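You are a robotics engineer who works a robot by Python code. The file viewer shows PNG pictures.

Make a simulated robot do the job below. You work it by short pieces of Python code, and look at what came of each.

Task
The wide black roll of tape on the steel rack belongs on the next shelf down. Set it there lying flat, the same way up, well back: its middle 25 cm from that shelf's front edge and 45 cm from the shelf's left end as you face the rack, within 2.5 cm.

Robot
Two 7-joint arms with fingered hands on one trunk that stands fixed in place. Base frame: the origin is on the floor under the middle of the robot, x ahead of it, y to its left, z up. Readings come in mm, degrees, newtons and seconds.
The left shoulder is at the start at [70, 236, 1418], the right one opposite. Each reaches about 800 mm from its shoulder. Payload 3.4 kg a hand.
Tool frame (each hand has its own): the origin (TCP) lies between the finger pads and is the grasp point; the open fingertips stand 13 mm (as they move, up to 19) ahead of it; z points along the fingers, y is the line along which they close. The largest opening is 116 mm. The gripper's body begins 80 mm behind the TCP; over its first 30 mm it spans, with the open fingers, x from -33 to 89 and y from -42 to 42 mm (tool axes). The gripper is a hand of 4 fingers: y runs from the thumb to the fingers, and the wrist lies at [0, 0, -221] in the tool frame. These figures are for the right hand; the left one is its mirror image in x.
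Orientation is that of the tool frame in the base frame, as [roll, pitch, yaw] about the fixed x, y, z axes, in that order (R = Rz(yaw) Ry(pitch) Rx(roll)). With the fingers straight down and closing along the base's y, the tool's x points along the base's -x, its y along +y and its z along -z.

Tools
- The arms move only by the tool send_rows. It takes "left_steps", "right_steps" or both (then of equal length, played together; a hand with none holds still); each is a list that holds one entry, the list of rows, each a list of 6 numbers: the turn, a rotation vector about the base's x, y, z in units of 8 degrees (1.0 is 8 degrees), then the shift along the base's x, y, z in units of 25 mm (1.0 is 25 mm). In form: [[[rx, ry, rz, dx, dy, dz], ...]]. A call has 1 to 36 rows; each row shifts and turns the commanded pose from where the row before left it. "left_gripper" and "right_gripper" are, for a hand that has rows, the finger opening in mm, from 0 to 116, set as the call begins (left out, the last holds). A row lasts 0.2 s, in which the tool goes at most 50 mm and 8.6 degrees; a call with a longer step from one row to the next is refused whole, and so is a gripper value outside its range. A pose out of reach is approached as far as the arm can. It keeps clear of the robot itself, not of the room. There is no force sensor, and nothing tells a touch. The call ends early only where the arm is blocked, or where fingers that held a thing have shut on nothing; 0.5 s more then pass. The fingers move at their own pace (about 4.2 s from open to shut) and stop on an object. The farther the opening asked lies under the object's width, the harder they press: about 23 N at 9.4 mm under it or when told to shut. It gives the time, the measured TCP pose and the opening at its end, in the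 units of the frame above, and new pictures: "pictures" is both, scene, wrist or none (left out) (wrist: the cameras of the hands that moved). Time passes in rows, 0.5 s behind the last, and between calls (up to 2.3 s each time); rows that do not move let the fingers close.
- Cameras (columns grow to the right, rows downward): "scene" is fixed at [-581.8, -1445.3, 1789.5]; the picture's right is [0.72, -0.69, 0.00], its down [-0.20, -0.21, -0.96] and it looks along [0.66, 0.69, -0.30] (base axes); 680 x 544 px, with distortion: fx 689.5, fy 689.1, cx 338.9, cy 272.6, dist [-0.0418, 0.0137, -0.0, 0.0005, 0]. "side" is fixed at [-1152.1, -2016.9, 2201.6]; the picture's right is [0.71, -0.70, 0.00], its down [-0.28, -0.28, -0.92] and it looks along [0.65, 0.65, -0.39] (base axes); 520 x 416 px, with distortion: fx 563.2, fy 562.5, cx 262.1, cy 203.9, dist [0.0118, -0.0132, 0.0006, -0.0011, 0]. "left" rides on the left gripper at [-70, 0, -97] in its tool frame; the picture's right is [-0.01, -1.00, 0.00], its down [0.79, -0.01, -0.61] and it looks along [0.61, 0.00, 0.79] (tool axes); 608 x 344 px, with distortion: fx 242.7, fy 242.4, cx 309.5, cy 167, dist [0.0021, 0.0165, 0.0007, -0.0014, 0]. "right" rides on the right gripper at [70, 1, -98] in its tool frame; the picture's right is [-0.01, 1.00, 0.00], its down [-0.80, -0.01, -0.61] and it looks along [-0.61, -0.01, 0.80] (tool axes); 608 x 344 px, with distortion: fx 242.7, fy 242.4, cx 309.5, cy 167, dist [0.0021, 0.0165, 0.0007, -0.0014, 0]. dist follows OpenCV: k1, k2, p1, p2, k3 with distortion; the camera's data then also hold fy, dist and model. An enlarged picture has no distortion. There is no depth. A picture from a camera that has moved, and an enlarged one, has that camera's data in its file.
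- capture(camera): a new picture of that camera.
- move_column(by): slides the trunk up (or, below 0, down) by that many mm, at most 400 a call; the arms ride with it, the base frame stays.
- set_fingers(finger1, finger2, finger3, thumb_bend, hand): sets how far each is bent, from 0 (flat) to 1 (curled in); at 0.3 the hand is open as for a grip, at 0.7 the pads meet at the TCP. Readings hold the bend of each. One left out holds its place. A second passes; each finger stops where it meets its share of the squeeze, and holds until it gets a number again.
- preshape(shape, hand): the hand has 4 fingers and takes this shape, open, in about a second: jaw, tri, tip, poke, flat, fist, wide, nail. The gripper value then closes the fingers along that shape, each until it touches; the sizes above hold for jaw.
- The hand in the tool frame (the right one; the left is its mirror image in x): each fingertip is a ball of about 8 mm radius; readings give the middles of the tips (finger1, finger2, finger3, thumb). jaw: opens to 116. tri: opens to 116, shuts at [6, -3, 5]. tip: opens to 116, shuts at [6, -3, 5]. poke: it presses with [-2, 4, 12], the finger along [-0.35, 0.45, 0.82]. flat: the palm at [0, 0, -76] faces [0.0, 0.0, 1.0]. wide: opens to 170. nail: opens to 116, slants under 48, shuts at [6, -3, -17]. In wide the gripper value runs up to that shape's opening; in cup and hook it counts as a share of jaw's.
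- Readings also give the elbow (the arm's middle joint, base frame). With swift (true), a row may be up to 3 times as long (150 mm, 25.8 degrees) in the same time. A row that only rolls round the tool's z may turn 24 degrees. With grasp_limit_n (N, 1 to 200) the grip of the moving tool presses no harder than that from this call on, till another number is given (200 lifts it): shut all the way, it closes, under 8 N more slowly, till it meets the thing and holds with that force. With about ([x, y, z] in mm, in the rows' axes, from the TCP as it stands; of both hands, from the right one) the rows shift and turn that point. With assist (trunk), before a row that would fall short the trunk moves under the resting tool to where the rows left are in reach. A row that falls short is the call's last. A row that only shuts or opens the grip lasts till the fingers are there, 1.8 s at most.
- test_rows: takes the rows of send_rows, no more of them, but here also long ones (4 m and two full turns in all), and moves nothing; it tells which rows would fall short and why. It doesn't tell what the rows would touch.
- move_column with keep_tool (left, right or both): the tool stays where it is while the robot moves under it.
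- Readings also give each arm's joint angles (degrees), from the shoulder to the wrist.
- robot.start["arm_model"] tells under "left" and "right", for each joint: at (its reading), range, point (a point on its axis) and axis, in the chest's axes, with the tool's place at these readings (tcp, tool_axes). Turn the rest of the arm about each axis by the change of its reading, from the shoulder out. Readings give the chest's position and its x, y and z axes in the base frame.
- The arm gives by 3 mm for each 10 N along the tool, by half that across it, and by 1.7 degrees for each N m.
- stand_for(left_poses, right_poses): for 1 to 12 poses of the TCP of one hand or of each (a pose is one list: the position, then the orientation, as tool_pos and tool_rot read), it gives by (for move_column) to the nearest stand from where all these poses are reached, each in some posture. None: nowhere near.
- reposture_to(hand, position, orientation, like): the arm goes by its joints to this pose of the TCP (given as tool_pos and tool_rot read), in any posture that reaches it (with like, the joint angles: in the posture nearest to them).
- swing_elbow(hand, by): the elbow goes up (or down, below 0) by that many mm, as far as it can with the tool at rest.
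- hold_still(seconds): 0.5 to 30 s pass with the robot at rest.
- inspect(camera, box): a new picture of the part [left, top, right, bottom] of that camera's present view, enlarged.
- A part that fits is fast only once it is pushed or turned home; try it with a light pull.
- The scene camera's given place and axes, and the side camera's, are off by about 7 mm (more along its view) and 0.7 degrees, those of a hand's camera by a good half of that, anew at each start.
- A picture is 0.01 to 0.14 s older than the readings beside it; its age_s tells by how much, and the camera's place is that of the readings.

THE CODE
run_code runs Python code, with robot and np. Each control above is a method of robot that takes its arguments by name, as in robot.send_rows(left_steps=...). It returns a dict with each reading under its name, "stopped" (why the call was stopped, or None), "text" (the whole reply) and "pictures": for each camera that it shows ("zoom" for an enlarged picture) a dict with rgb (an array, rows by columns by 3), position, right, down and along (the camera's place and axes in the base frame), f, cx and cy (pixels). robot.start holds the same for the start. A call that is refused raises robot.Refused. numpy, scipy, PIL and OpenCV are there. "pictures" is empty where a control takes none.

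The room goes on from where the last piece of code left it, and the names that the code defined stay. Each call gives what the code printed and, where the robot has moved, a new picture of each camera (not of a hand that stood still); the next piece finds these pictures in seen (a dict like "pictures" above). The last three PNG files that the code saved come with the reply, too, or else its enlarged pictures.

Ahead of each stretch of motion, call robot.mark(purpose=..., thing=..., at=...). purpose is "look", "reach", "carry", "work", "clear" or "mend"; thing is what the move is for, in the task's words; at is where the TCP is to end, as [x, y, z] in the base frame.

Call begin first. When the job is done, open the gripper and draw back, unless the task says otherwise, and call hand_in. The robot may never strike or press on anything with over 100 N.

Request:
begin()

```text
The code runs in /workdir/runs/start0.
time_s: 0.0
left_tool_pos: [348.1, -6.2, 1565.1]
left_tool_rot: [-180.0, 0.0, -180.0]
left_width: 115.9
left_shape: jaw
left_bend: [0.3, 0.3, 0.3, 0.3]
left_fingertips: [[-19.0, 65.7, 4.5], [18.7, 66.3, 4.9], [19.0, -66.1, 4.7], [-18.2, -65.6, 4.9]]
left_joint angles: [143.1, 6.4, -90.0, 64.3, -41.6, 115.1, -20.6]
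left_elbow: [237.9, 239.9, 1636.8]
right_tool_pos: [281.0, -348.5, 1563.6]
right_tool_rot: [180.0, 0.1, -180.0]
right_width: 116.1
right_shape: jaw
right_bend: [0.3, 0.3, 0.3, 0.3]
right_fingertips: [[18.3, 65.6, 4.5], [-18.7, 65.9, 4.3], [-19.4, -66.3, 4.7], [19.0, -65.6, 5.0]]
right_joint angles: [20.7, 142.4, 13.5, 93.7, -31.5, 115.2, 104.4]
right_elbow: [16.3, -397.2, 1637.8]
trunk travel left (down, up): [-925.0, 15.0]
chest position: [2.1, -1.0, 1419.1]
chest axes: [[1.0, 0.0, -0.0015], [0.0, 1.0, 0.0012], [0.0015, -0.0012, 1.0]]
at 0 s; pictures: scene, right, left, side
```

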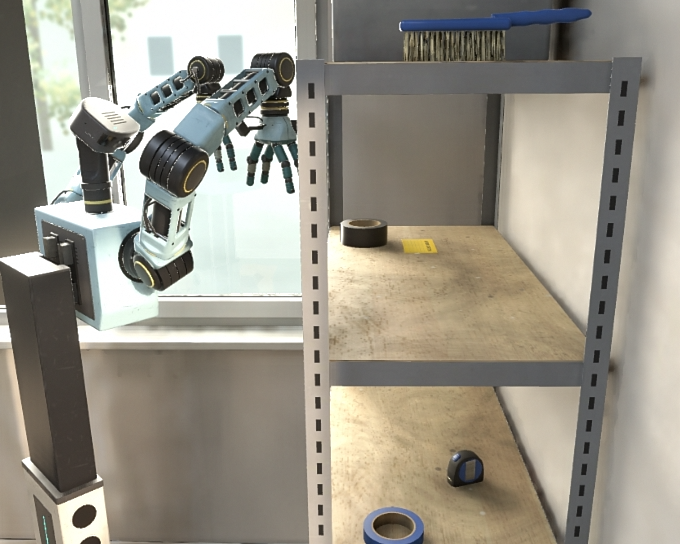

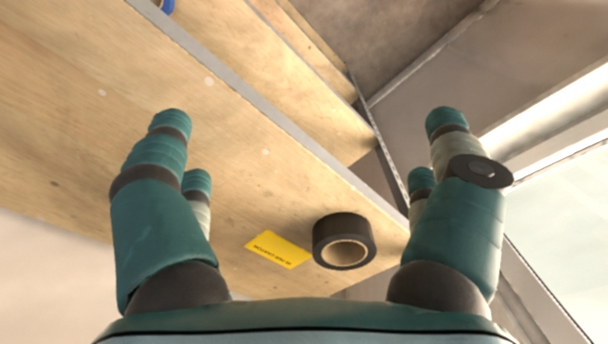

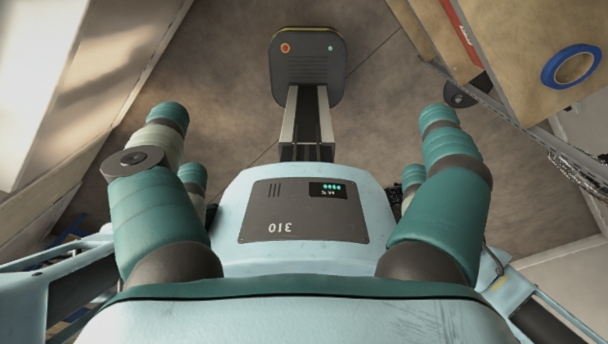

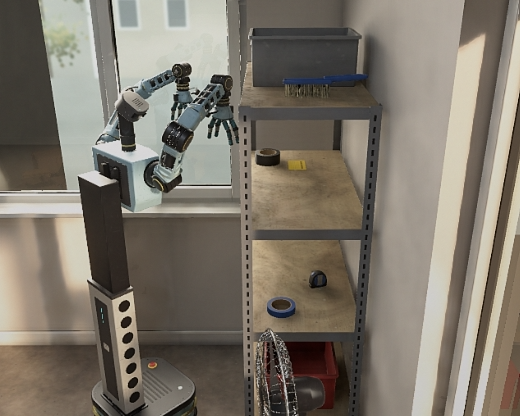

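```python
import json
from PIL import Image
S=robot.start
print(S.keys())
for k,v in S['pictures'].items():
    print(k,{a:(b if a!='rgb' else b.shape) for a,b in v.items()})
    Image.fromarray(v['rgb']).save(f'start_{k}.png')
print(json.dumps(S['arm_model'],default=lambda o:o.tolist()))
print(S['text'])
```

```text
dict_keys(['stopped', 'text', 'time_s', 'left_tool_pos', 'left_tool_rot', 'left_width', 'left_shape', 'left_bend', 'left_fingertips', 'left_joint angles', 'left_elbow', 'right_tool_pos', 'right_tool_rot', 'right_width', 'right_shape', 'right_bend', 'right_fingertips', 'right_joint angles', 'right_elbow', 'trunk travel left (down, up)', 'chest position', 'chest axes', 'pictures', 'arm_model'])
scene {'position': array([ -581.8, -1445.3,  1789.5]), 'right': array([ 0.7223, -0.6915,  0.    ]), 'down': array([-0.2045, -0.2136, -0.9553]), 'along': array([ 0.6606,  0.69  , -0.2958]), 'f': 689.5, 'cx': 338.9, 'cy': 272.6, 'fy': 689.1, 'dist': array([-0.0418,  0.0137, -0.    ,  0.0005,  0.    ]), 'model': 'radial', 'age_s': 0.074, 'rgb': (544, 680, 3)}
right {'position': array([ 209.3, -347.9, 1661.5]), 'right': array([0.0088, 1.    , 0.0025]), 'down': array([ 0.7943, -0.0085,  0.6075]), 'along': array([ 0.6075, -0.0033, -0.7943]), 'f': 242.7, 'cx': 309.5, 'cy': 167.0, 'fy': 242.4, 'dist': array([ 0.0021,  0.0165,  0.0007, -0.0014,  0.    ]), 'model': 'radial', 'age_s': 0.026, 'rgb': (344, 608, 3)}
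left {'position': array([ 418. ,   -4.7, 1661.4]), 'right': array([ 0.0093, -1.    , -0.0023]), 'down': array([-0.795 , -0.0089,  0.6065]), 'along': array([-0.6065, -0.0038, -0.7951]), 'f': 242.7, 'cx': 309.5, 'cy': 167.0, 'fy': 242.4, 'dist': array([ 0.0021,  0.0165,  0.0007, -0.0014,  0.    ]), 'model': 'radial', 'age_s': 0.039, 'rgb': (344, 608, 3)}
side {'position': array([-1152.1, -2016.9,  2201.6]), 'right': array([ 0.7101, -0.7041,  0.    ]), 'down': array([-0.2755, -0.2778, -0.9203]), 'along': array([ 0.648 ,  0.6535, -0.3912]), 'f': 563.2, 'cx': 262.1, 'cy': 203.9, 'fy': 562.5, 'dist': array([ 0.0118, -0.0132,  0.0006, -0.0011,  0.    ]), 'model': 'radial', 'age_s': 0.096, 'rgb': (416, 520, 3)}
{"left": {"at": [143.13, 6.36, -89.97, 64.26, -41.55, 115.14, -20.61], "range": [[-66.0, 170.0], [-23.0, 147.0], [-147.0, 147.0], [2.0, 144.0], [-164.0, 164.0], [-115.0, 115.0], [-172.0, 172.0]], "point": [[67.8, 170.9, 0.0], [67.8, 237.8, -0.1], [116.7, 247.0, 65.2], [232.5, 239.9, 220.2], [277.9, 172.9, 281.0], [343.5, -1.8, 369.1], [343.6, -1.9, 314.1]], "axis": [[0.0, -1.0, 0.0012], [-0.8009, 0.0007, 0.5988], [-0.5951, -0.1117, -0.7959], [0.8009, -0.0012, -0.5987], [-0.3178, 0.8467, -0.4268], [0.936, 0.3521, 0.0015], [-0.0022, 0.0016, 1.0]], "slides": [false, false, false, false, false, false, false], "tcp": [344.0, -2.2, 147.7], "tool_axes": [[-1.0, 0.0, -0.0022], [0.0, 1.0, -0.0016], [0.0022, -0.0016, -1.0]]}, "right": {"at": [20.66, 142.4, 13.54, 93.67, -31.52, 115.21, 104.36], "range": [[-66.0, 170.0], [-23.0, 147.0], [-147.0, 147.0], [2.0, 144.0], [-164.0, 164.0], [-115.0, 115.0], [-172.0, 172.0]], "point": [[67.8, -167.5, 0.4], [67.8, -234.4, 0.5], [44.8, -284.4, 61.3], [15.7, -395.6, 217.0], [94.2, -390.9, 280.8], [274.7, -344.5, 369.4], [274.9, -344.6, 314.4]],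 "axis": [[0.0, -1.0, 0.0012], [-0.9351, -0.0004, -0.3543], [-0.2807, -0.6092, 0.7417], [-0.4291, 0.7709, 0.4708], [0.8747, 0.2247, 0.4294], [-0.248, 0.9688, -0.0017], [0.004, -0.0007, -1.0]], "slides": [false, false, false, false, false, false, false], "tcp": [275.6, -344.7, 148.0], "tool_axes": [[-1.0, 0.0, -0.004], [0.0, 1.0, -0.0007], [0.004, -0.0007, -1.0]]}}
time_s: 0.0
left_tool_pos: [348.1, -6.2, 1565.1]
left_tool_rot: [-180.0, 0.0, -180.0]
left_width: 115.9
left_shape: jaw
left_bend: [0.3, 0.3, 0.3, 0.3]
left_fingertips: [[-19.0, 65.7, 4.5], [18.7, 66.3, 4.9], [19.0, -66.1, 4.7], [-18.2, -65.6, 4.9]]
left_joint angles: [143.1, 6.4, -90.0, 64.3, -41.6, 115.1, -20.6]
left_elbow: [237.9, 239.9, 1636.8]
right_tool_pos: [281.0, -348.5, 1563.6]
right_tool_rot: [180.0, 0.1, -180.0]
right_width: 116.1
right_shape: jaw
right_bend: [0.3, 0.3, 0.3, 0.3]
right_fingertips: [[18.3, 65.6, 4.5], [-18.7, 65.9, 4.3], [-19.4, -66.3, 4.7], [19.0, -65.6, 5.0]]
right_joint angles: [20.7, 142.4, 13.5, 93.7, -31.5, 115.2, 104.4]
right_elbow: [16.3, -397.2, 1637.8]
trunk travel left (down, up): [-925.0, 15.0]
chest position: [2.1, -1.0, 1419.1]
chest axes: [[1.0, 0.0, -0.0015], [0.0, 1.0, 0.0012], [0.0015, -0.0012, 1.0]]
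at 0 s; pictures: start_right.png, start_left.png, start_side.png
```

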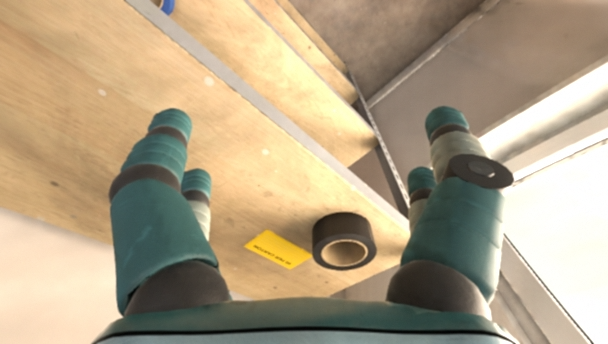

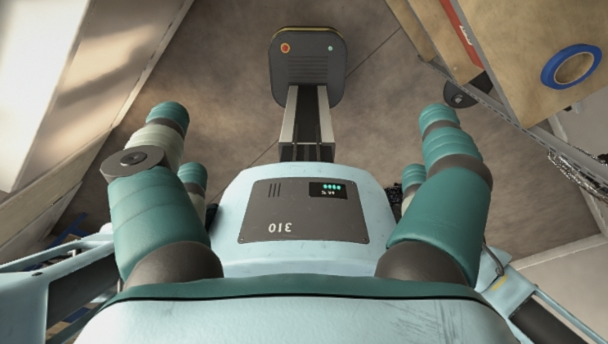

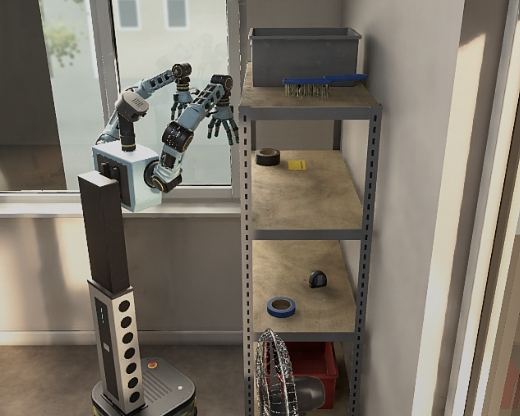

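```python
Z={}
def zoom(name,cam,box):
    r=robot.inspect(camera=cam,box=box)
    p=r['pictures']['zoom']; Z[name]=p
    Image.fromarray(p['rgb']).save(f'{name}.png')
    print(name,{a:(b if a!='rgb' else b.shape) for a,b in p.items()})
    return p
zoom('sc_a','scene',[300,180,530,300])
zoom('sc_b','scene',[280,320,640,544])
zoom('si_a','side',[220,90,400,260])
```

```text
sc_a {'position': array([ -581.8, -1445.3,  1789.5]), 'right': array([ 0.7223, -0.6915,  0.    ]), 'down': array([-0.2045, -0.2136, -0.9553]), 'along': array([ 0.6606,  0.69  , -0.2958]), 'f': 2032.2, 'cx': 114.6, 'cy': 369.0, 'age_s': 0.074, 'rgb': (545, 680, 3)}
sc_b {'position': array([ -581.8, -1445.3,  1789.5]), 'right': array([ 0.7223, -0.6915,  0.    ]), 'down': array([-0.2045, -0.2136, -0.9553]), 'along': array([ 0.6606,  0.69  , -0.2958]), 'f': 1287.4, 'cx': 110.6, 'cy': 25.1, 'age_s': 0.074, 'rgb': (545, 680, 3)}
si_a {'position': array([-1152.1, -2016.9,  2201.6]), 'right': array([ 0.7101, -0.7041,  0.    ]), 'down': array([-0.2755, -0.2778, -0.9203]), 'along': array([ 0.648 ,  0.6535, -0.3912]), 'f': 1380.6, 'cx': 142.4, 'cy': 279.5, 'age_s': 0.096, 'rgb': (417, 520, 3)}
at 0 s; pictures: sc_a.png, sc_b.png, si_a.png
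```

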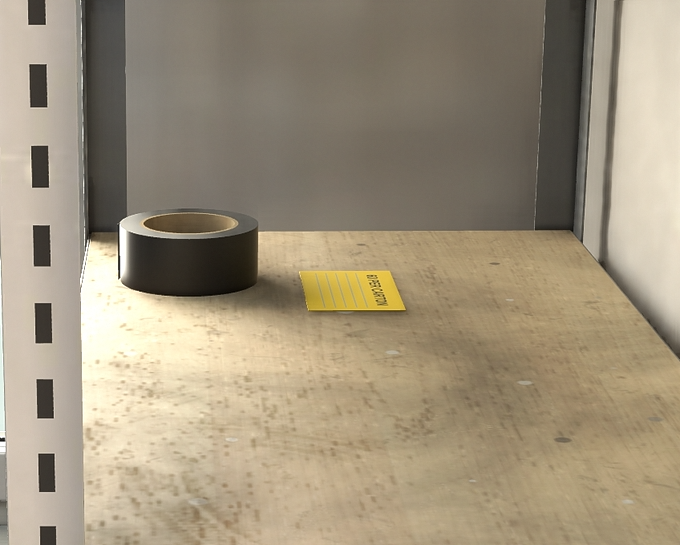

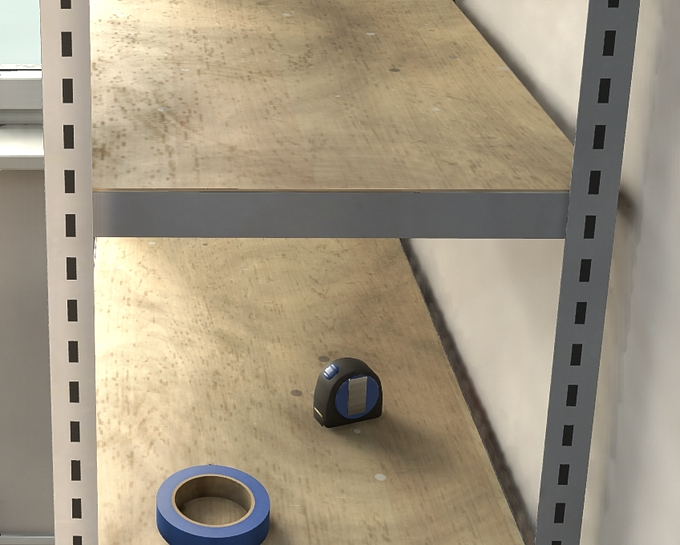

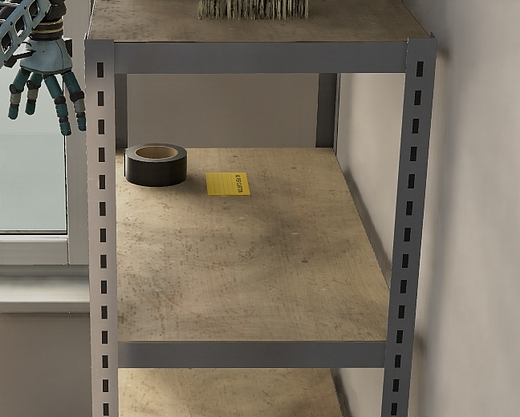

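```python
zoom('r_a','right',[230,170,430,310])
zoom('r_b','right',[230,30,440,190])
zoom('r_c','right',[0,0,300,260])
```

```text
r_a {'position': array([ 209.3, -347.9, 1661.5]), 'right': array([0.0088, 1.    , 0.0025]), 'down': array([ 0.7943, -0.0085,  0.6075]), 'along': array([ 0.6075, -0.0033, -0.7943]), 'f': 600.6, 'cx': 252.9, 'cy': -7.4, 'age_s': 0.026, 'rgb': (346, 608, 3)}
r_b {'position': array([ 209.3, -347.9, 1661.5]), 'right': array([0.0088, 1.    , 0.0025]), 'down': array([ 0.7943, -0.0085,  0.6075]), 'along': array([ 0.6075, -0.0033, -0.7943]), 'f': 523.9, 'cx': 248.7, 'cy': 295.7, 'age_s': 0.026, 'rgb': (346, 608, 3)}
r_c {'position': array([ 209.3, -347.9, 1661.5]), 'right': array([0.0088, 1.    , 0.0025]), 'down': array([ 0.7943, -0.0085,  0.6075]), 'along': array([ 0.6075, -0.0033, -0.7943]), 'f': 323.0, 'cx': 413.3, 'cy': 221.7, 'age_s': 0.026, 'rgb': (346, 608, 3)}
at 0 s; pictures: r_a.png, r_b.png, r_c.png
```

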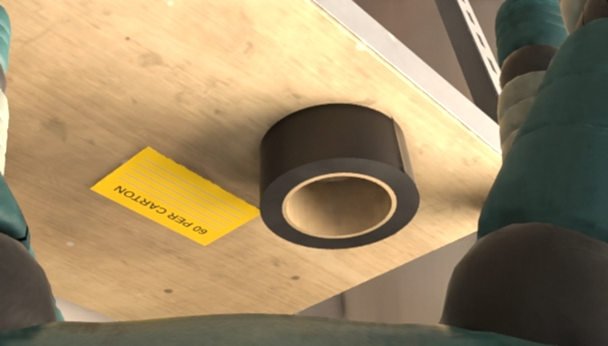

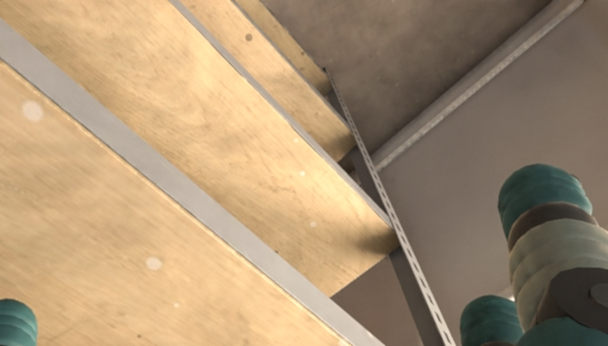

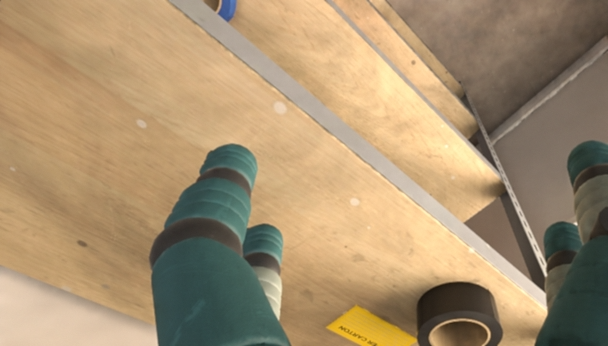

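```python
zoom('l_a','left',[400,0,608,170])
zoom('si_b','side',[220,220,400,370])
zoom('sc_c','scene',[280,30,660,260])
```

```text
l_a {'position': array([ 418. ,   -4.7, 1661.4]), 'right': array([ 0.0093, -1.    , -0.0023]), 'down': array([-0.795 , -0.0089,  0.6065]), 'along': array([-0.6065, -0.0038, -0.7951]), 'f': 495.3, 'cx': -25.9, 'cy': 339.5, 'age_s': 0.039, 'rgb': (346, 608, 3)}
si_b {'position': array([-1152.1, -2016.9,  2201.6]), 'right': array([ 0.7101, -0.7041,  0.    ]), 'down': array([-0.2755, -0.2778, -0.9203]), 'along': array([ 0.648 ,  0.6535, -0.3912]), 'f': 1566.3, 'cx': 126.6, 'cy': -44.8, 'age_s': 0.096, 'rgb': (417, 520, 3)}
sc_c {'position': array([ -581.8, -1445.3,  1789.5]), 'right': array([ 0.7223, -0.6915,  0.    ]), 'down': array([-0.2045, -0.2136, -0.9553]), 'along': array([ 0.6606,  0.69  , -0.2958]), 'f': 1220.2, 'cx': 104.7, 'cy': 492.9, 'age_s': 0.074, 'rgb': (545, 680, 3)}
at 0 s; pictures: l_a.png, si_b.png, sc_c.png
```

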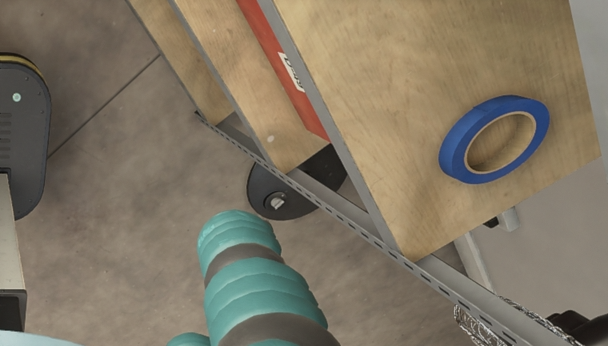

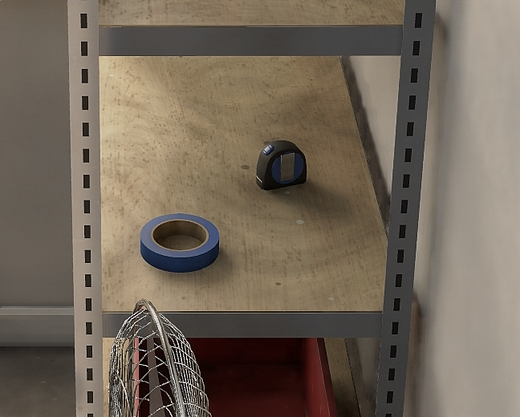

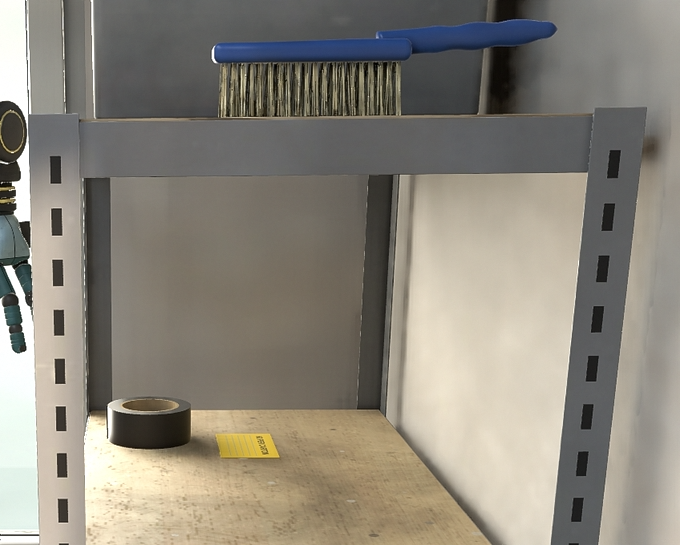

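```python
import cv2
from scipy.spatial.transform import Rotation as Rot
from scipy.optimize import least_squares
np.set_printoptions(precision=1,suppress=True,linewidth=160)
for k,v in S['pictures'].items(): Z['s_'+k]=v
def nrm(p,uv):
    uv=np.array(uv,float)
    if 'dist' in p and p['dist'] is not None:
        K=np.array([[p['f'],0,p['cx']],[0,p.get('fy',p['f']),p['cy']],[0,0,1]])
        return cv2.undistortPoints(uv.reshape(1,1,2),K,np.array(p['dist'])).ravel()
    return np.array([(uv[0]-p['cx'])/p['f'],(uv[1]-p['cy'])/p['f']])
def ray(p,uv):
    if isinstance(p,str): p=Z[p]
    x,y=nrm(p,uv)
    d=p['right']*x+p['down']*y+p['along']
    return np.array(p['position']),d/np.linalg.norm(d)
def tri(*obs):
    A=np.zeros((3,3));b=np.zeros(3);R=[]
    for p,uv in obs:
        o,d=ray(p,uv);M=np.eye(3)-np.outer(d,d);A+=M;b+=M@o;R.append((o,M))
    X=np.linalg.solve(A,b)
    return X,np.array([np.linalg.norm(M@(X-o)) for o,M in R])
def onz(p,uv,z):
    o,d=ray(p,uv);return o+d*(z-o[2])/d[2]
print(tri(('sc_a',(308,311)),('r_a',(148,147))))
print(tri(('sc_a',(407,310)),('r_a',(91,188))))
print(tri(('sc_a',(391,271)),('r_a',(206,246))))
print('roll top',tri(('sc_a',(188,222)),('r_a',(339,204)),('si_a',(155.5,152))))
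print('blue top',tri(('sc_b',(213,499)),('l_a',(501,142)),('si_b',(179.5,234))))
```

```text
(array([ 596.4, -434.2, 1357.9]), array([1.3, 1.3]))
(array([ 651.1, -489.1, 1358.4]), array([2.1, 2.1]))
(array([ 746.6, -396.7, 1356.3]), array([1.6, 1.6]))
roll top (array([ 603.2, -287.7, 1407.6]), array([6.2, 2.9, 6.6]))
blue top (array([ 234.9, -727.2,  962.3]), array([8.5, 7.4, 4.2]))
at 0 s; pictures: none, as the robot has not moved
```

```python
zu=1357.5
for n,p,uv in [('far back','sc_a',(573,231)),('far front','sc_a',(91,233)),('back edge','sc_a',(679,358)),('near edge f','sc_b',(94,190)),('near edge b','sc_b',(569,190)),('back','sc_b',(573,150)),
  ('r front','r_a',(312,0)),('r front','r_a',(497,153)),('r left','r_a',(296,314)),('r left','r_a',(476,232)),('r front','r_b',(0,58)),('r front','r_c',(169,0)),('r back','r_c',(0,266)),('r back','r_c',(154,324))]:
    print(n,onz(p,uv,zu))
zl=937
for n,p,uv in [('r front','r_b',(170,0)),('r front','r_b',(392,228)),('r left','r_b',(331,297)),('r left','r_b',(398,247)),('l front','l_a',(273,0)),('l front','l_a',(400,250)),('l right','l_a',(414,261)),('l right','l_a',(601,155)),('l back','l_a',(570,0)),('near','si_b',(104,311)),('near','si_b',(383,311))]:
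    print(n,onz(p,uv,zl))
```

```text
far back [ 984.8 -419.2 1357.5]
far front [ 658.8 -118.2 1357.5]
back edge [ 700.  -703.4 1357.5]
near edge f [  64.  -751.5 1357.5]
near edge b [  339.3 -1015.1  1357.5]
back [ 419.2 -977.2 1357.5]
r front [ 448.2 -311.2 1357.5]
r front [ 605.9 -154.8 1357.5]
r left [ 879.  -306.5 1357.5]
r left [ 720.8 -146.7 1357.5]
r front [ 278.2 -482.5 1357.5]
r front [ 223.2 -536.8 1357.5]
r back [ 509.5 -894.5 1357.5]
r back [ 638.2 -755.  1357.5]
r front [ 309.8 -442.6  937. ]
r front [ 630.7 -122.5  937. ]
r left [ 767.8 -207.3  937. ]
r left [ 666.3 -107.2  937. ]
l front [ 384.6 -364.   937. ]
l front [  54.6 -693.5  937. ]
l right [  35.  -726.9  937. ]
l right [ 206.8 -900.5  937. ]
l back [ 387.9 -721.5  937. ]
near [  59.7 -751.7  937. ]
near [  326.1 -1015.9   937. ]
at 0 s; pictures: none, as the robot has not moved
```

```python
zoom('sc_d','scene',[320,190,440,280])
zoom('r_d','right',[320,120,420,180])
zoom('r_e','right',[295,205,415,275])
```

```text
sc_d {'position': array([ -581.8, -1445.3,  1789.5]), 'right': array([ 0.7, -0.7,  0. ]), 'down': array([-0.2, -0.2, -1. ]), 'along': array([ 0.7,  0.7, -0.3]), 'f': 3900.9, 'cx': 107.0, 'cy': 485.8, 'age_s': 0.074, 'rgb': (545, 680, 3)}
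r_d {'position': array([ 209.3, -347.9, 1661.5]), 'right': array([0., 1., 0.]), 'down': array([ 0.8, -0. ,  0.6]), 'along': array([ 0.6, -0. , -0.8]), 'f': 1396.3, 'cx': -44.5, 'cy': 270.7, 'age_s': 0.026, 'rgb': (346, 608, 3)}
r_e {'position': array([ 209.3, -347.9, 1661.5]), 'right': array([0., 1., 0.]), 'down': array([ 0.8, -0. ,  0.6]), 'along': array([ 0.6, -0. , -0.8]), 'f': 1199.0, 'cx': 78.8, 'cy': -187.9, 'age_s': 0.026, 'rgb': (346, 608, 3)}
at 0 s; pictures: sc_d.png, r_d.png, r_e.png
```

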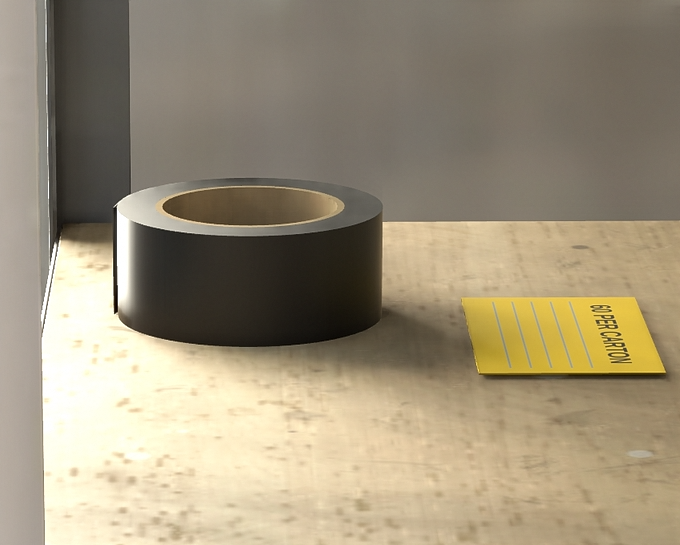

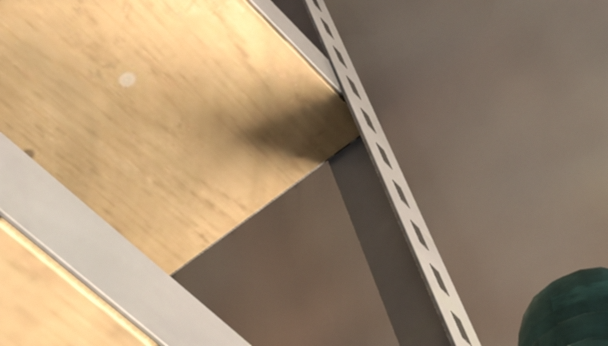

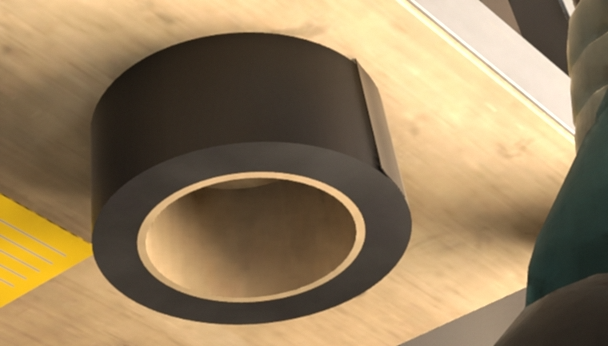

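```python
np.set_printoptions(precision=2,suppress=True,linewidth=160)
def zoom(name,cam,box):
    r=robot.inspect(camera=cam,box=box)
    p=r['pictures']['zoom']; Z[name]=p
    Image.fromarray(p['rgb']).save(f'{name}.png')
    print(name,p['f'],p['cx'],p['cy'])
    return p
zoom('sc_e','scene',[190,90,320,200])
zoom('sc_f','scene',[20,30,340,330])
zoom('si_c','side',[150,55,270,155])
```

```text
sc_e 3389.2 754.3 902.4
sc_f 1236.6 622.9 441.2
si_c 2347.4 476.7 621.3
at 0 s; pictures: sc_e.png, sc_f.png, si_c.png
```

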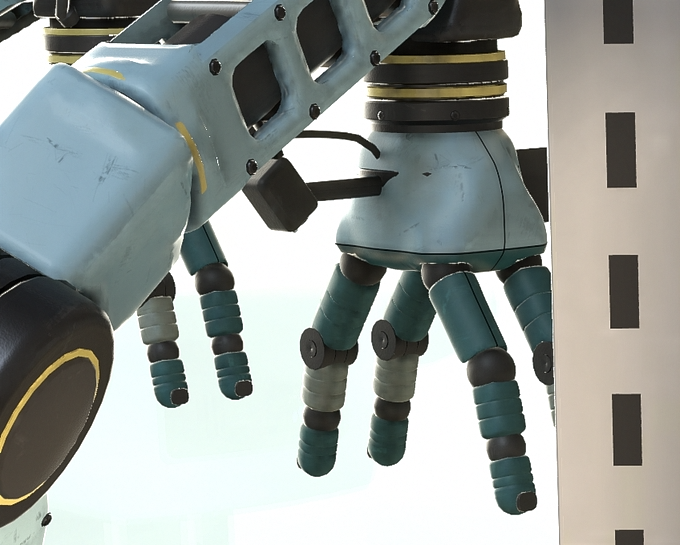

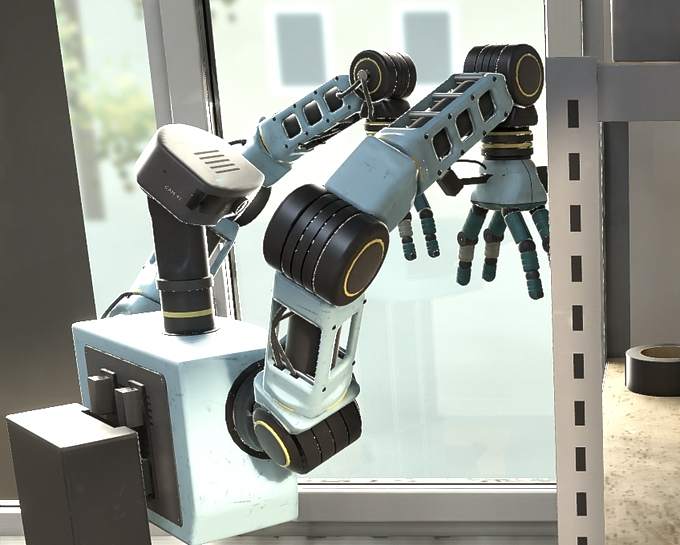

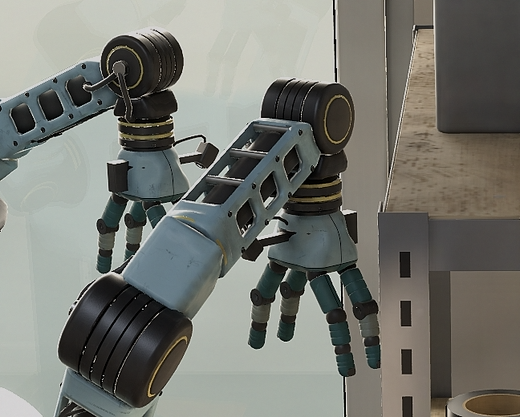

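```python
def Rrpy(r): return Rot.from_euler('xyz',r,degrees=True).as_matrix()
def camof(n):
    if n.startswith('s_'): return n[2:]
    return {'sc':'scene','si':'side','r':'right','l':'left'}[n.split('_')[0]]
CAMS=['scene','side','right','left']
def campose(n,P):
    p=Z[n];c=P['cam_'+camof(n)]
    R=np.stack([p['right'],p['down'],p['along']],1)
    U,_,Vt=np.linalg.svd(R);R=U@Vt
    return np.array(p['position'])+R@c[:3], R@Rot.from_rotvec(np.radians(c[3:])).as_matrix()
def proj(n,X,P):
    p=Z[n];o,R=campose(n,P);Y=(np.atleast_2d(X)-o)@R
    x=Y[:,0]/Y[:,2];y=Y[:,1]/Y[:,2]
    if 'dist' in p:
        k1,k2,p1,p2,k3=p['dist'];r2=x*x+y*y;g=1+k1*r2+k2*r2**2+k3*r2**3
        x,y=x*g+2*p1*x*y+p2*(r2+2*x*x),y*g+p1*(r2+2*y*y)+2*p2*x*y
    return np.stack([p['f']*x+p['cx'],p.get('fy',p['f'])*y+p['cy']],1)
def cray(n,uv,P):
    o,R=campose(n,P);x,y=nrm(Z[n],uv);d=R@np.array([x,y,1]);return o,d/np.linalg.norm(d)
def conz(n,uv,z,P):
    o,d=cray(n,uv,P);return o+d*(z-o[2])/d[2]
def axes(P):
    t=np.radians(P['yaw'][0]);b=np.array([np.cos(t),np.sin(t),0]);a=np.array([np.sin(t),-np.cos(t),0]);return a,b
def rk(s,d,z,P):
    a,b=axes(P);return np.array([P['O'][0],P['O'][1],z])+s*a+d*b
def sd(X,P):
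    a,b=axes(P);X=np.array(X,float);v=X-np.array([P['O'][0],P['O'][1],0]);return np.stack([v@a,v@b,v[...,2]],-1)
def line(name,P):
    lv,e=name.split('_');z=P['z'+lv][0];L=P['L'][0];D=P['D'][0]
    c={'left':((0,0),(0,D)),'right':((L,0),(L,D)),'front':((0,0),(L,0)),'back':((0,D),(L,D))}[e]
    return rk(*c[0],z,P),rk(*c[1],z,P)
LOBS=[('u_left','sc_a',[(100,233),(300,232),(573,231)]),('u_left','sc_d',[(70,223.5),(400,221.5),(670,220)]),('u_left','si_a',[(200,149),(331,148)]),('u_left','r_a',[(296,314),(476,232)]),('u_left','r_e',[(398,345),(527,288)]),
('u_back','sc_a',[(573,231),(679,358)]),('u_back','sc_b',[(456,0),(573,150)]),('u_back','si_a',[(331,148),(389,290)]),('u_back','r_c',[(0,266),(154,324)]),
('u_right','sc_b',[(94,189),(569,189)]),('u_right','si_a',[(119,341),(386,340)]),
('u_front','r_a',[(312,0),(497,153)]),('u_front','r_b',[(0,58)]),('u_front','r_c',[(169,0)]),('u_front','r_e',[(404,0),(573,138)]),('u_front','r_d',[(0,217),(156,345)]),('u_front','sc_d',[(61,226),(42,335)]),
('l_left','r_d',[(172,274),(358,136)]),('l_front','r_d',[(248,0),(343,97)]),('l_front','r_b',[(170,0)]),('l_front','l_a',[(273,0),(400,250)]),
('l_right','l_a',[(414,261),(601,155)]),('l_right','si_b',[(104,311),(383,311)]),('l_back','l_a',[(570,0),(601,155)]),('l_back','si_b',[(340,57),(386,262)]),('l_back','sc_b',[(400,238),(529,544)])]
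POBS=[('p1','u',[('sc_a',(308,310)),('sc_d',(478,373)),('r_a',(148,147)),('si_a',(208,196))]),
('p2','u',[('sc_a',(407,310)),('sc_d',(666,372)),('r_a',(91,188)),('si_a',(251,195))]),
('p3','u',[('sc_a',(391,271)),('sc_d',(635,297)),('r_a',(206,246)),('si_a',(247,172))]),
('blue',None,[('sc_b',(213,499)),('l_a',(501,142)),('si_b',(179.5,234))])]
# roll rim points: (level, radius key, picture, points)
COBS=[('t','R','sc_d',[(116,205),(383,207),(250,177),(250,236)]),('b','R','sc_d',[(250,346),(160,336),(340,336)]),
('t','R','r_e',[(92,240),(411,224),(250,142),(250,323)]),('b','R','r_e',[(245,32),(150,54),(330,48)]),
('t','Rc','r_e',[(137,242),(365,230),(250,172),(250,302)]),('t','Rc','sc_d',[(156,205),(344,206)])]
Rr0=Rrpy(S['right_tool_rot']);Rl0=Rrpy(S['left_tool_rot'])
rt=[np.array(S['right_tool_pos'])+Rr0@np.array(t) for t in S['right_fingertips']]
lt=[np.array(S['left_tool_pos'])+Rl0@np.array(t) for t in S['left_fingertips']]
P0={'O':[668,-95],'yaw':[-45],'L':[900],'D':[450],'zu':[1357],'zl':[937],'p1':[596,-434],'p2':[651,-489],'p3':[746,-396],'blue':[235,-727,962],'roll':[603,-288],'R':[57.5],'Rc':[41],'H':[48]}
for c in CAMS:P0['cam_'+c]=[0]*6
P0={k:np.array(v,float) for k,v in P0.items()}
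for n in ['sc_e','si_c','s_right']:print(n,'R',proj(n,np.array(rt),P0).round(1).tolist())
for n in ['sc_e','si_c','s_left']:print(n,'L',proj(n,np.array(lt),P0).round(1).tolist())
```

```text
sc_e R [[294.3, 425.6], [363.9, 415.2], [566.7, 453.7], [491.7, 465.8]]
si_c R [[256.1, 335.6], [284.7, 327.9], [375.4, 355.4], [344.9, 363.8]]
s_right R [[448.8, 123.6], [427.0, 183.4], [191.6, 185.9], [168.3, 124.1]]
sc_e L [[59.6, 321.7], [-5.2, 329.3], [143.3, 355.8], [207.3, 348.6]]
si_c L [[129.6, 254.2], [101.6, 260.4], [176.4, 282.5], [203.8, 276.3]]
s_left L [[167.6, 120.4], [190.6, 182.4], [430.4, 185.1], [454.3, 124.4]]
at 0 s; pictures: none, as the robot has not moved
```

```python
KOBS=[('sc_e',rt[0],(316,457),4),('sc_e',rt[1],(386,447),4),('sc_e',rt[3],(516,496),4),('sc_e',lt[2],(170,391),4),('sc_e',lt[3],(235,383),4),
('si_c',rt[0],(256,340),2),('si_c',rt[1],(285,333),2),('si_c',rt[2],(373,359),3),('si_c',rt[3],(346,367),2),('si_c',lt[1],(104,264),2)]
def pack(P): return np.concatenate([P[k] for k in P])
def unpack(x,P0):
    P={};i=0
    for k,v in P0.items():P[k]=x[i:i+len(v)];i+=len(v)
    return P
def sig(n): 
    f0=S['pictures'][camof(n)]['f'];return max(1.2,0.45*Z[n]['f']/f0)
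def circ(c,R,z,N=720):
    t=np.linspace(0,2*np.pi,N+1);return np.stack([c[0]+R*np.cos(t),c[1]+R*np.sin(t),np.full(N+1,z)],1)
def polydist(q,uv):
    A=q[:-1];B=q[1:];v=B-A;t=np.clip(((uv-A)*v).sum(1)/(v*v).sum(1),0,1);e=uv-(A+t[:,None]*v);d=np.linalg.norm(e,axis=1);i=d.argmin()
    return (v[i,0]*e[i,1]-v[i,1]*e[i,0])/np.linalg.norm(v[i])
EXTRA=[]
def res(x,P0,lab=None):
    P=unpack(x,P0);r=[]
    def add(l,v):
        v=np.atleast_1d(v);r.extend(v)
        if lab is not None: lab.append((l,v.round(1)))
    for ln,n,pts in LOBS:
        A,B=line(ln,P)
        for uv in pts:
            o,d=cray(n,uv,P);N=np.cross(A-o,B-o);N/=np.linalg.norm(N);R=campose(n,P)[1];Nc=N@R;dc=d@R
            add((ln,n),(Nc@dc/dc[2])/np.hypot(Nc[0],Nc[1])*Z[n]['f']/sig(n))
    for k,lv,obs in POBS:
        X=P[k] if lv is None else np.r_[P[k],P['z'+lv][0]+0.5]
        for n,uv in obs:add((k,n),(proj(n,X,P)[0]-uv)/sig(n)/1.3)
    for lv,rkey,n,pts in COBS:
        q=proj(n,circ(P['roll'],P[rkey][0],P['zu'][0]+(P['H'][0] if lv=='t' else 0)),P)
        add((lv,rkey,n),np.array([polydist(q,np.array(uv,float)) for uv in pts])/sig(n))
    for n,X,uv,s in KOBS:add(('tip',n),(proj(n,X,P)[0]-uv)/s)
    for c in CAMS:
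        s=np.array([5,5,9,.45,.45,.45])*(1 if c in('scene','side') else .55);add(c,P['cam_'+c]/s)
    for f in EXTRA: f(P,add)
    return np.array(r)
def fit(P0,show=True):
    so=least_squares(res,pack(P0),args=(P0,),loss='soft_l1',f_scale=1.5,x_scale='jac')
    P=unpack(so.x,P0);sg=unpack(np.sqrt(np.diag(np.linalg.inv(so.jac.T@so.jac))),P0)
    if show:
        for k in P:print(k,P[k],'+-',sg[k])
        lab=[];res(so.x,P0,lab);print([l for l in lab if np.abs(l[1]).max()>1.5])
    return P
P=fit(P0)
print('roll',sd(np.r_[P['roll'],0],P),'target',rk(450,250,P['zl'][0],P))
def overlay(n,P,extra=(),scale=1,fn=None):
    im=cv2.resize(Z[n]['rgb'],None,fx=scale,fy=scale,interpolation=cv2.INTER_CUBIC).copy()
    def dr(X,col):
        o,R=campose(n,P);X=X[((X-o)@R)[:,2]>30]
        if len(X)<2:return
        q=(proj(n,X,P)+.5)*scale-.5;q=q[np.abs(q).max(1)<5000]
        cv2.polylines(im,[(q*16).astype(np.int32)],False,col,1,cv2.LINE_AA,4)
    for lv in 'ul':
        for e in ['left','right','front','back']:
            A,B=line(lv+'_'+e,P);dr(np.linspace(A,B,60),(255,0,0) if lv=='u' else (0,200,0))
    for X in extra:dr(X,(0,255,255))
    Image.fromarray(im).save(fn or f'ov_{n}.png')
T=rk(450,250,P['zl'][0],P)
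ex=[circ(P['roll'],P['R'][0],P['zu'][0]+h) for h in(0,P['H'][0])]+[circ(T,P['R'][0],T[2]+h) for h in(0,P['H'][0])]
for n in['s_scene','s_side','s_right']:overlay(n,P,ex,2)
```

```text
O [ 643.93 -115.93] +- [5.44 5.99]
yaw [-45.48] +- [0.18]
L [883.52] +- [5.64]
D [432.43] +- [2.72]
zu [1376.99] +- [2.27]
zl [959.7] +- [4.5]
p1 [ 571.33 -439.48] +- [4.94 4.37]
p2 [ 624.53 -492.98] +- [5.27 4.26]
p3 [ 713.58 -405.07] +- [5.83 4.67]
blue [ 270.16 -687.18  937.49] +- [12.96 12.4  12.48]
roll [ 581.64 -300.33] +- [4.83 4.82]
R [55.92] +- [0.59]
Rc [39.91] +- [0.49]
H [46.82] +- [0.66]
cam_scene [-0.46  5.85  4.76  0.7  -0.47  0.69] +- [3.8  2.82 6.04 0.11 0.15 0.12]
cam_side [ 2.74  1.93  7.5   0.14 -0.14  0.23] +- [4.8  4.19 8.7  0.1  0.12 0.15]
cam_right [-6.71 -1.16 -6.58 -0.18 -0.37  0.25] +- [4.45 2.15 3.06 0.16 0.19 0.16]
cam_left [-143.45    1.4    -3.51    0.28    9.     -0.02] +- [39.69  2.92  5.73  0.31  2.    0.24]
[(('u_back', 'sc_b'), array([-2.2])), (('u_back', 'sc_b'), array([2.5])), (('u_back', 'si_a'), array([-3.3])), (('l_front', 'l_a'), array([-39.5])), (('l_right', 'l_a'), array([1.9])), (('l_back', 'l_a'), array([64.6])), (('l_back', 'l_a'), array([23.9])), (('l_back', 'si_b'), array([2.5])), (('l_back', 'sc_b'), array([-3.8])), (('blue', 'sc_b'), array([ 1.7, -0.9])), (('blue', 'l_a'), array([-53.4,   1.4])), ('right', array([-2.4, -0.4, -1.3, -0.7, -1.5,  1. ])), ('left', array([-52.2,   0.5,  -0.7,   1.1,  36.4,  -0.1]))]
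roll [173.7   87.81   0.  ] target [ 498.33 -609.69  959.7 ]
at 0 s; pictures: ov_s_scene.png, ov_s_side.png, ov_s_right.png
```

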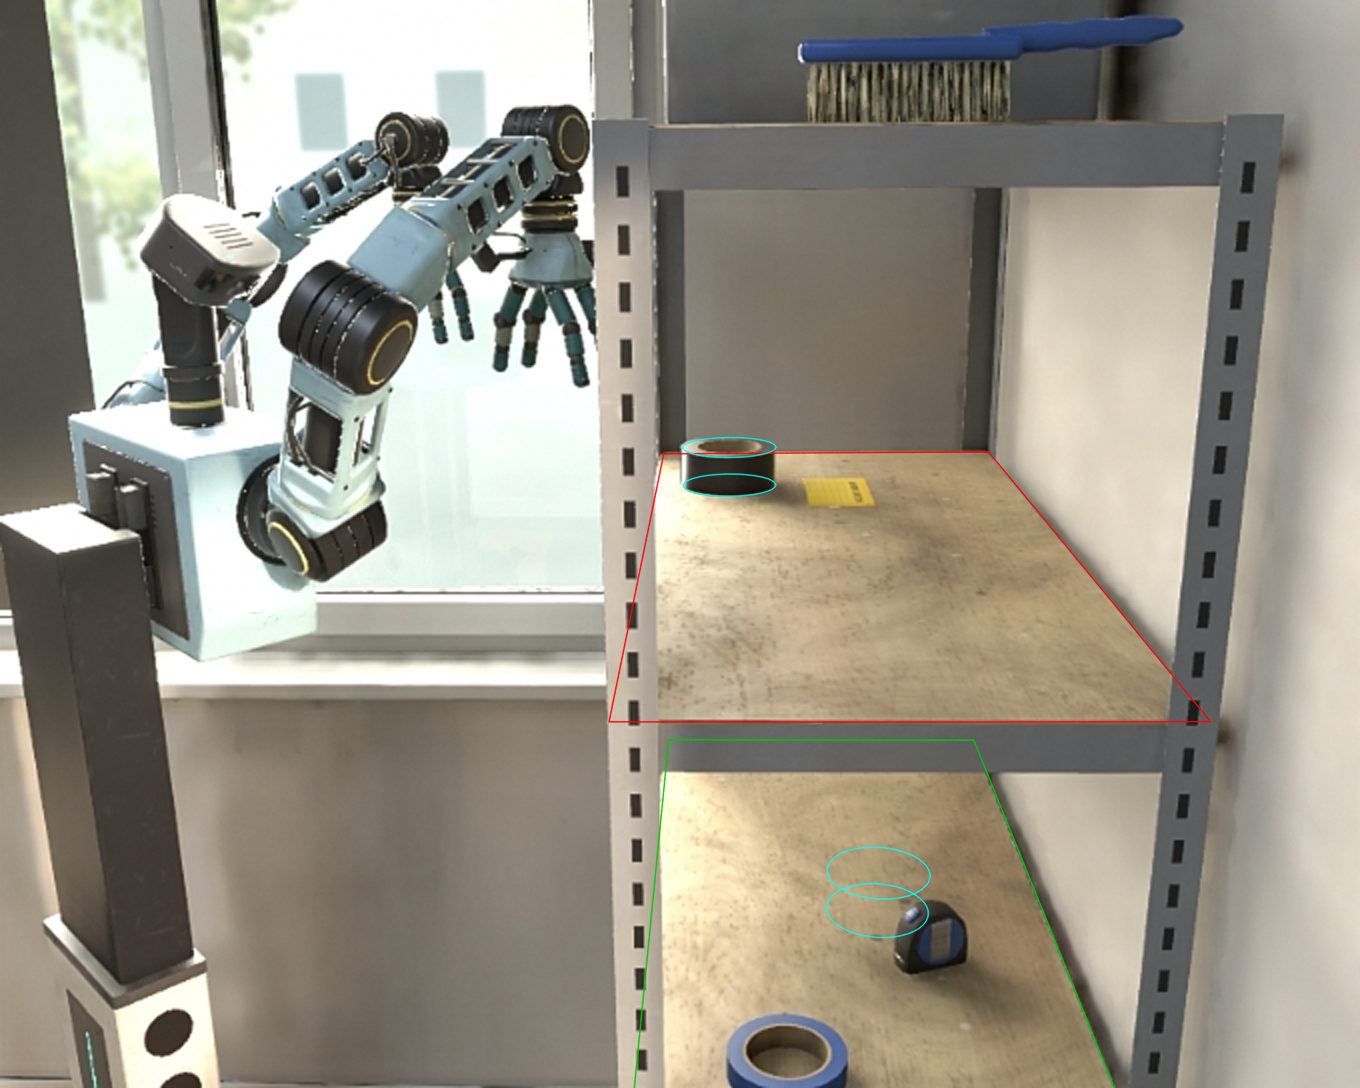

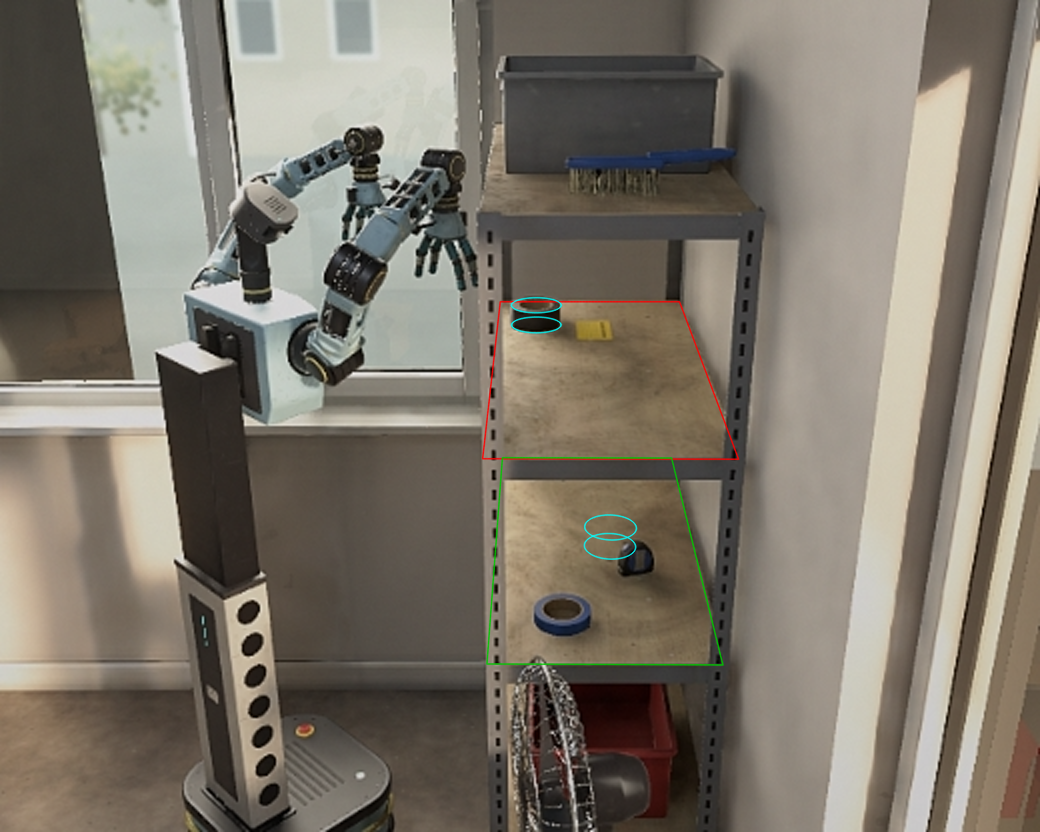

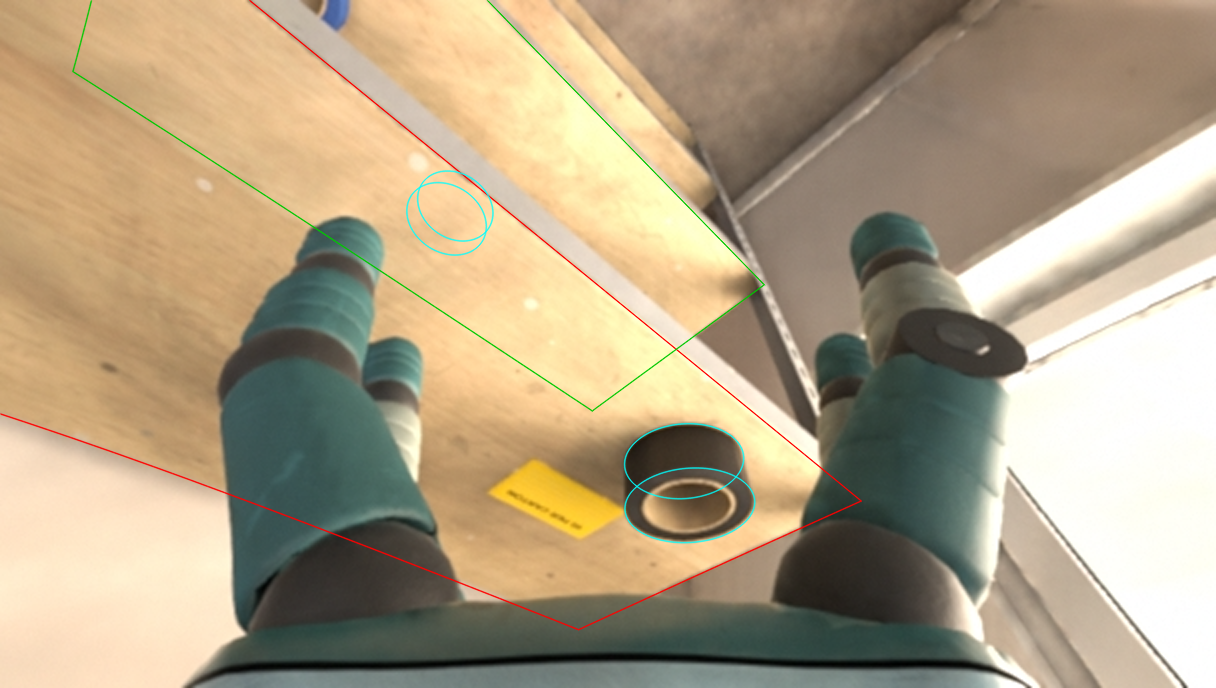

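```python
LOBS=[o for o in LOBS if not(o[0]=='l_back' and o[1]=='l_a')]
P=fit(P0)
print('roll',sd(np.r_[P['roll'],0],P),'target',rk(450,250,P['zl'][0],P))
zoom('sc_g','scene',[400,400,540,520])
zoom('sc_h','scene',[470,210,640,400])
zoom('r_f','right',[80,0,290,165])
```

```text
O [657.71 -98.78] +- [3.8  3.88]
yaw [-45.17] +- [0.14]
L [890.05] +- [4.74]
D [442.1] +- [2.08]
zu [1369.82] +- [1.6]
zl [945.78] +- [3.31]
p1 [ 585.65 -429.2 ] +- [3.37 2.85]
p2 [ 640.21 -483.35] +- [3.62 2.82]
p3 [ 730.86 -393.45] +- [4.1 3.1]
blue [ 229.51 -725.07  971.57] +- [2.93 3.1  3.38]
roll [ 595.2  -287.58] +- [3.21 2.96]
R [57.08] +- [0.54]
Rc [40.75] +- [0.48]
H [47.82] +- [0.64]
cam_scene [ 2.49  0.43 -6.11  0.42 -0.55  0.62] +- [3.66 2.48 5.45 0.1  0.14 0.11]
cam_side [ 1.91 -0.07 -0.13  0.08 -0.08  0.12] +- [4.48 3.98 7.56 0.1  0.11 0.14]
cam_right [ 2.19  1.96 -1.78 -0.28 -0.09  0.  ] +- [2.6  1.81 2.28 0.16 0.16 0.13]
cam_left [ 2.06  0.95 -4.41 -0.06  0.19  0.3 ] +- [3.01 2.61 4.67 0.2  0.2  0.23]
[(('u_back', 'sc_b'), array([-1.9])), (('u_back', 'sc_b'), array([2.8])), (('l_back', 'si_b'), array([4.8])), (('l_back', 'sc_b'), array([-2.2]))]
roll [177.44  89.82   0.  ] target [ 514.86 -593.35  945.78]
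sc_g 3086.1 -250.7 -571.8
sc_h 1961.9 -278.7 179.4
r_f 509.6 560.9 349.8
at 0 s; pictures: sc_g.png, sc_h.png, r_f.png
```

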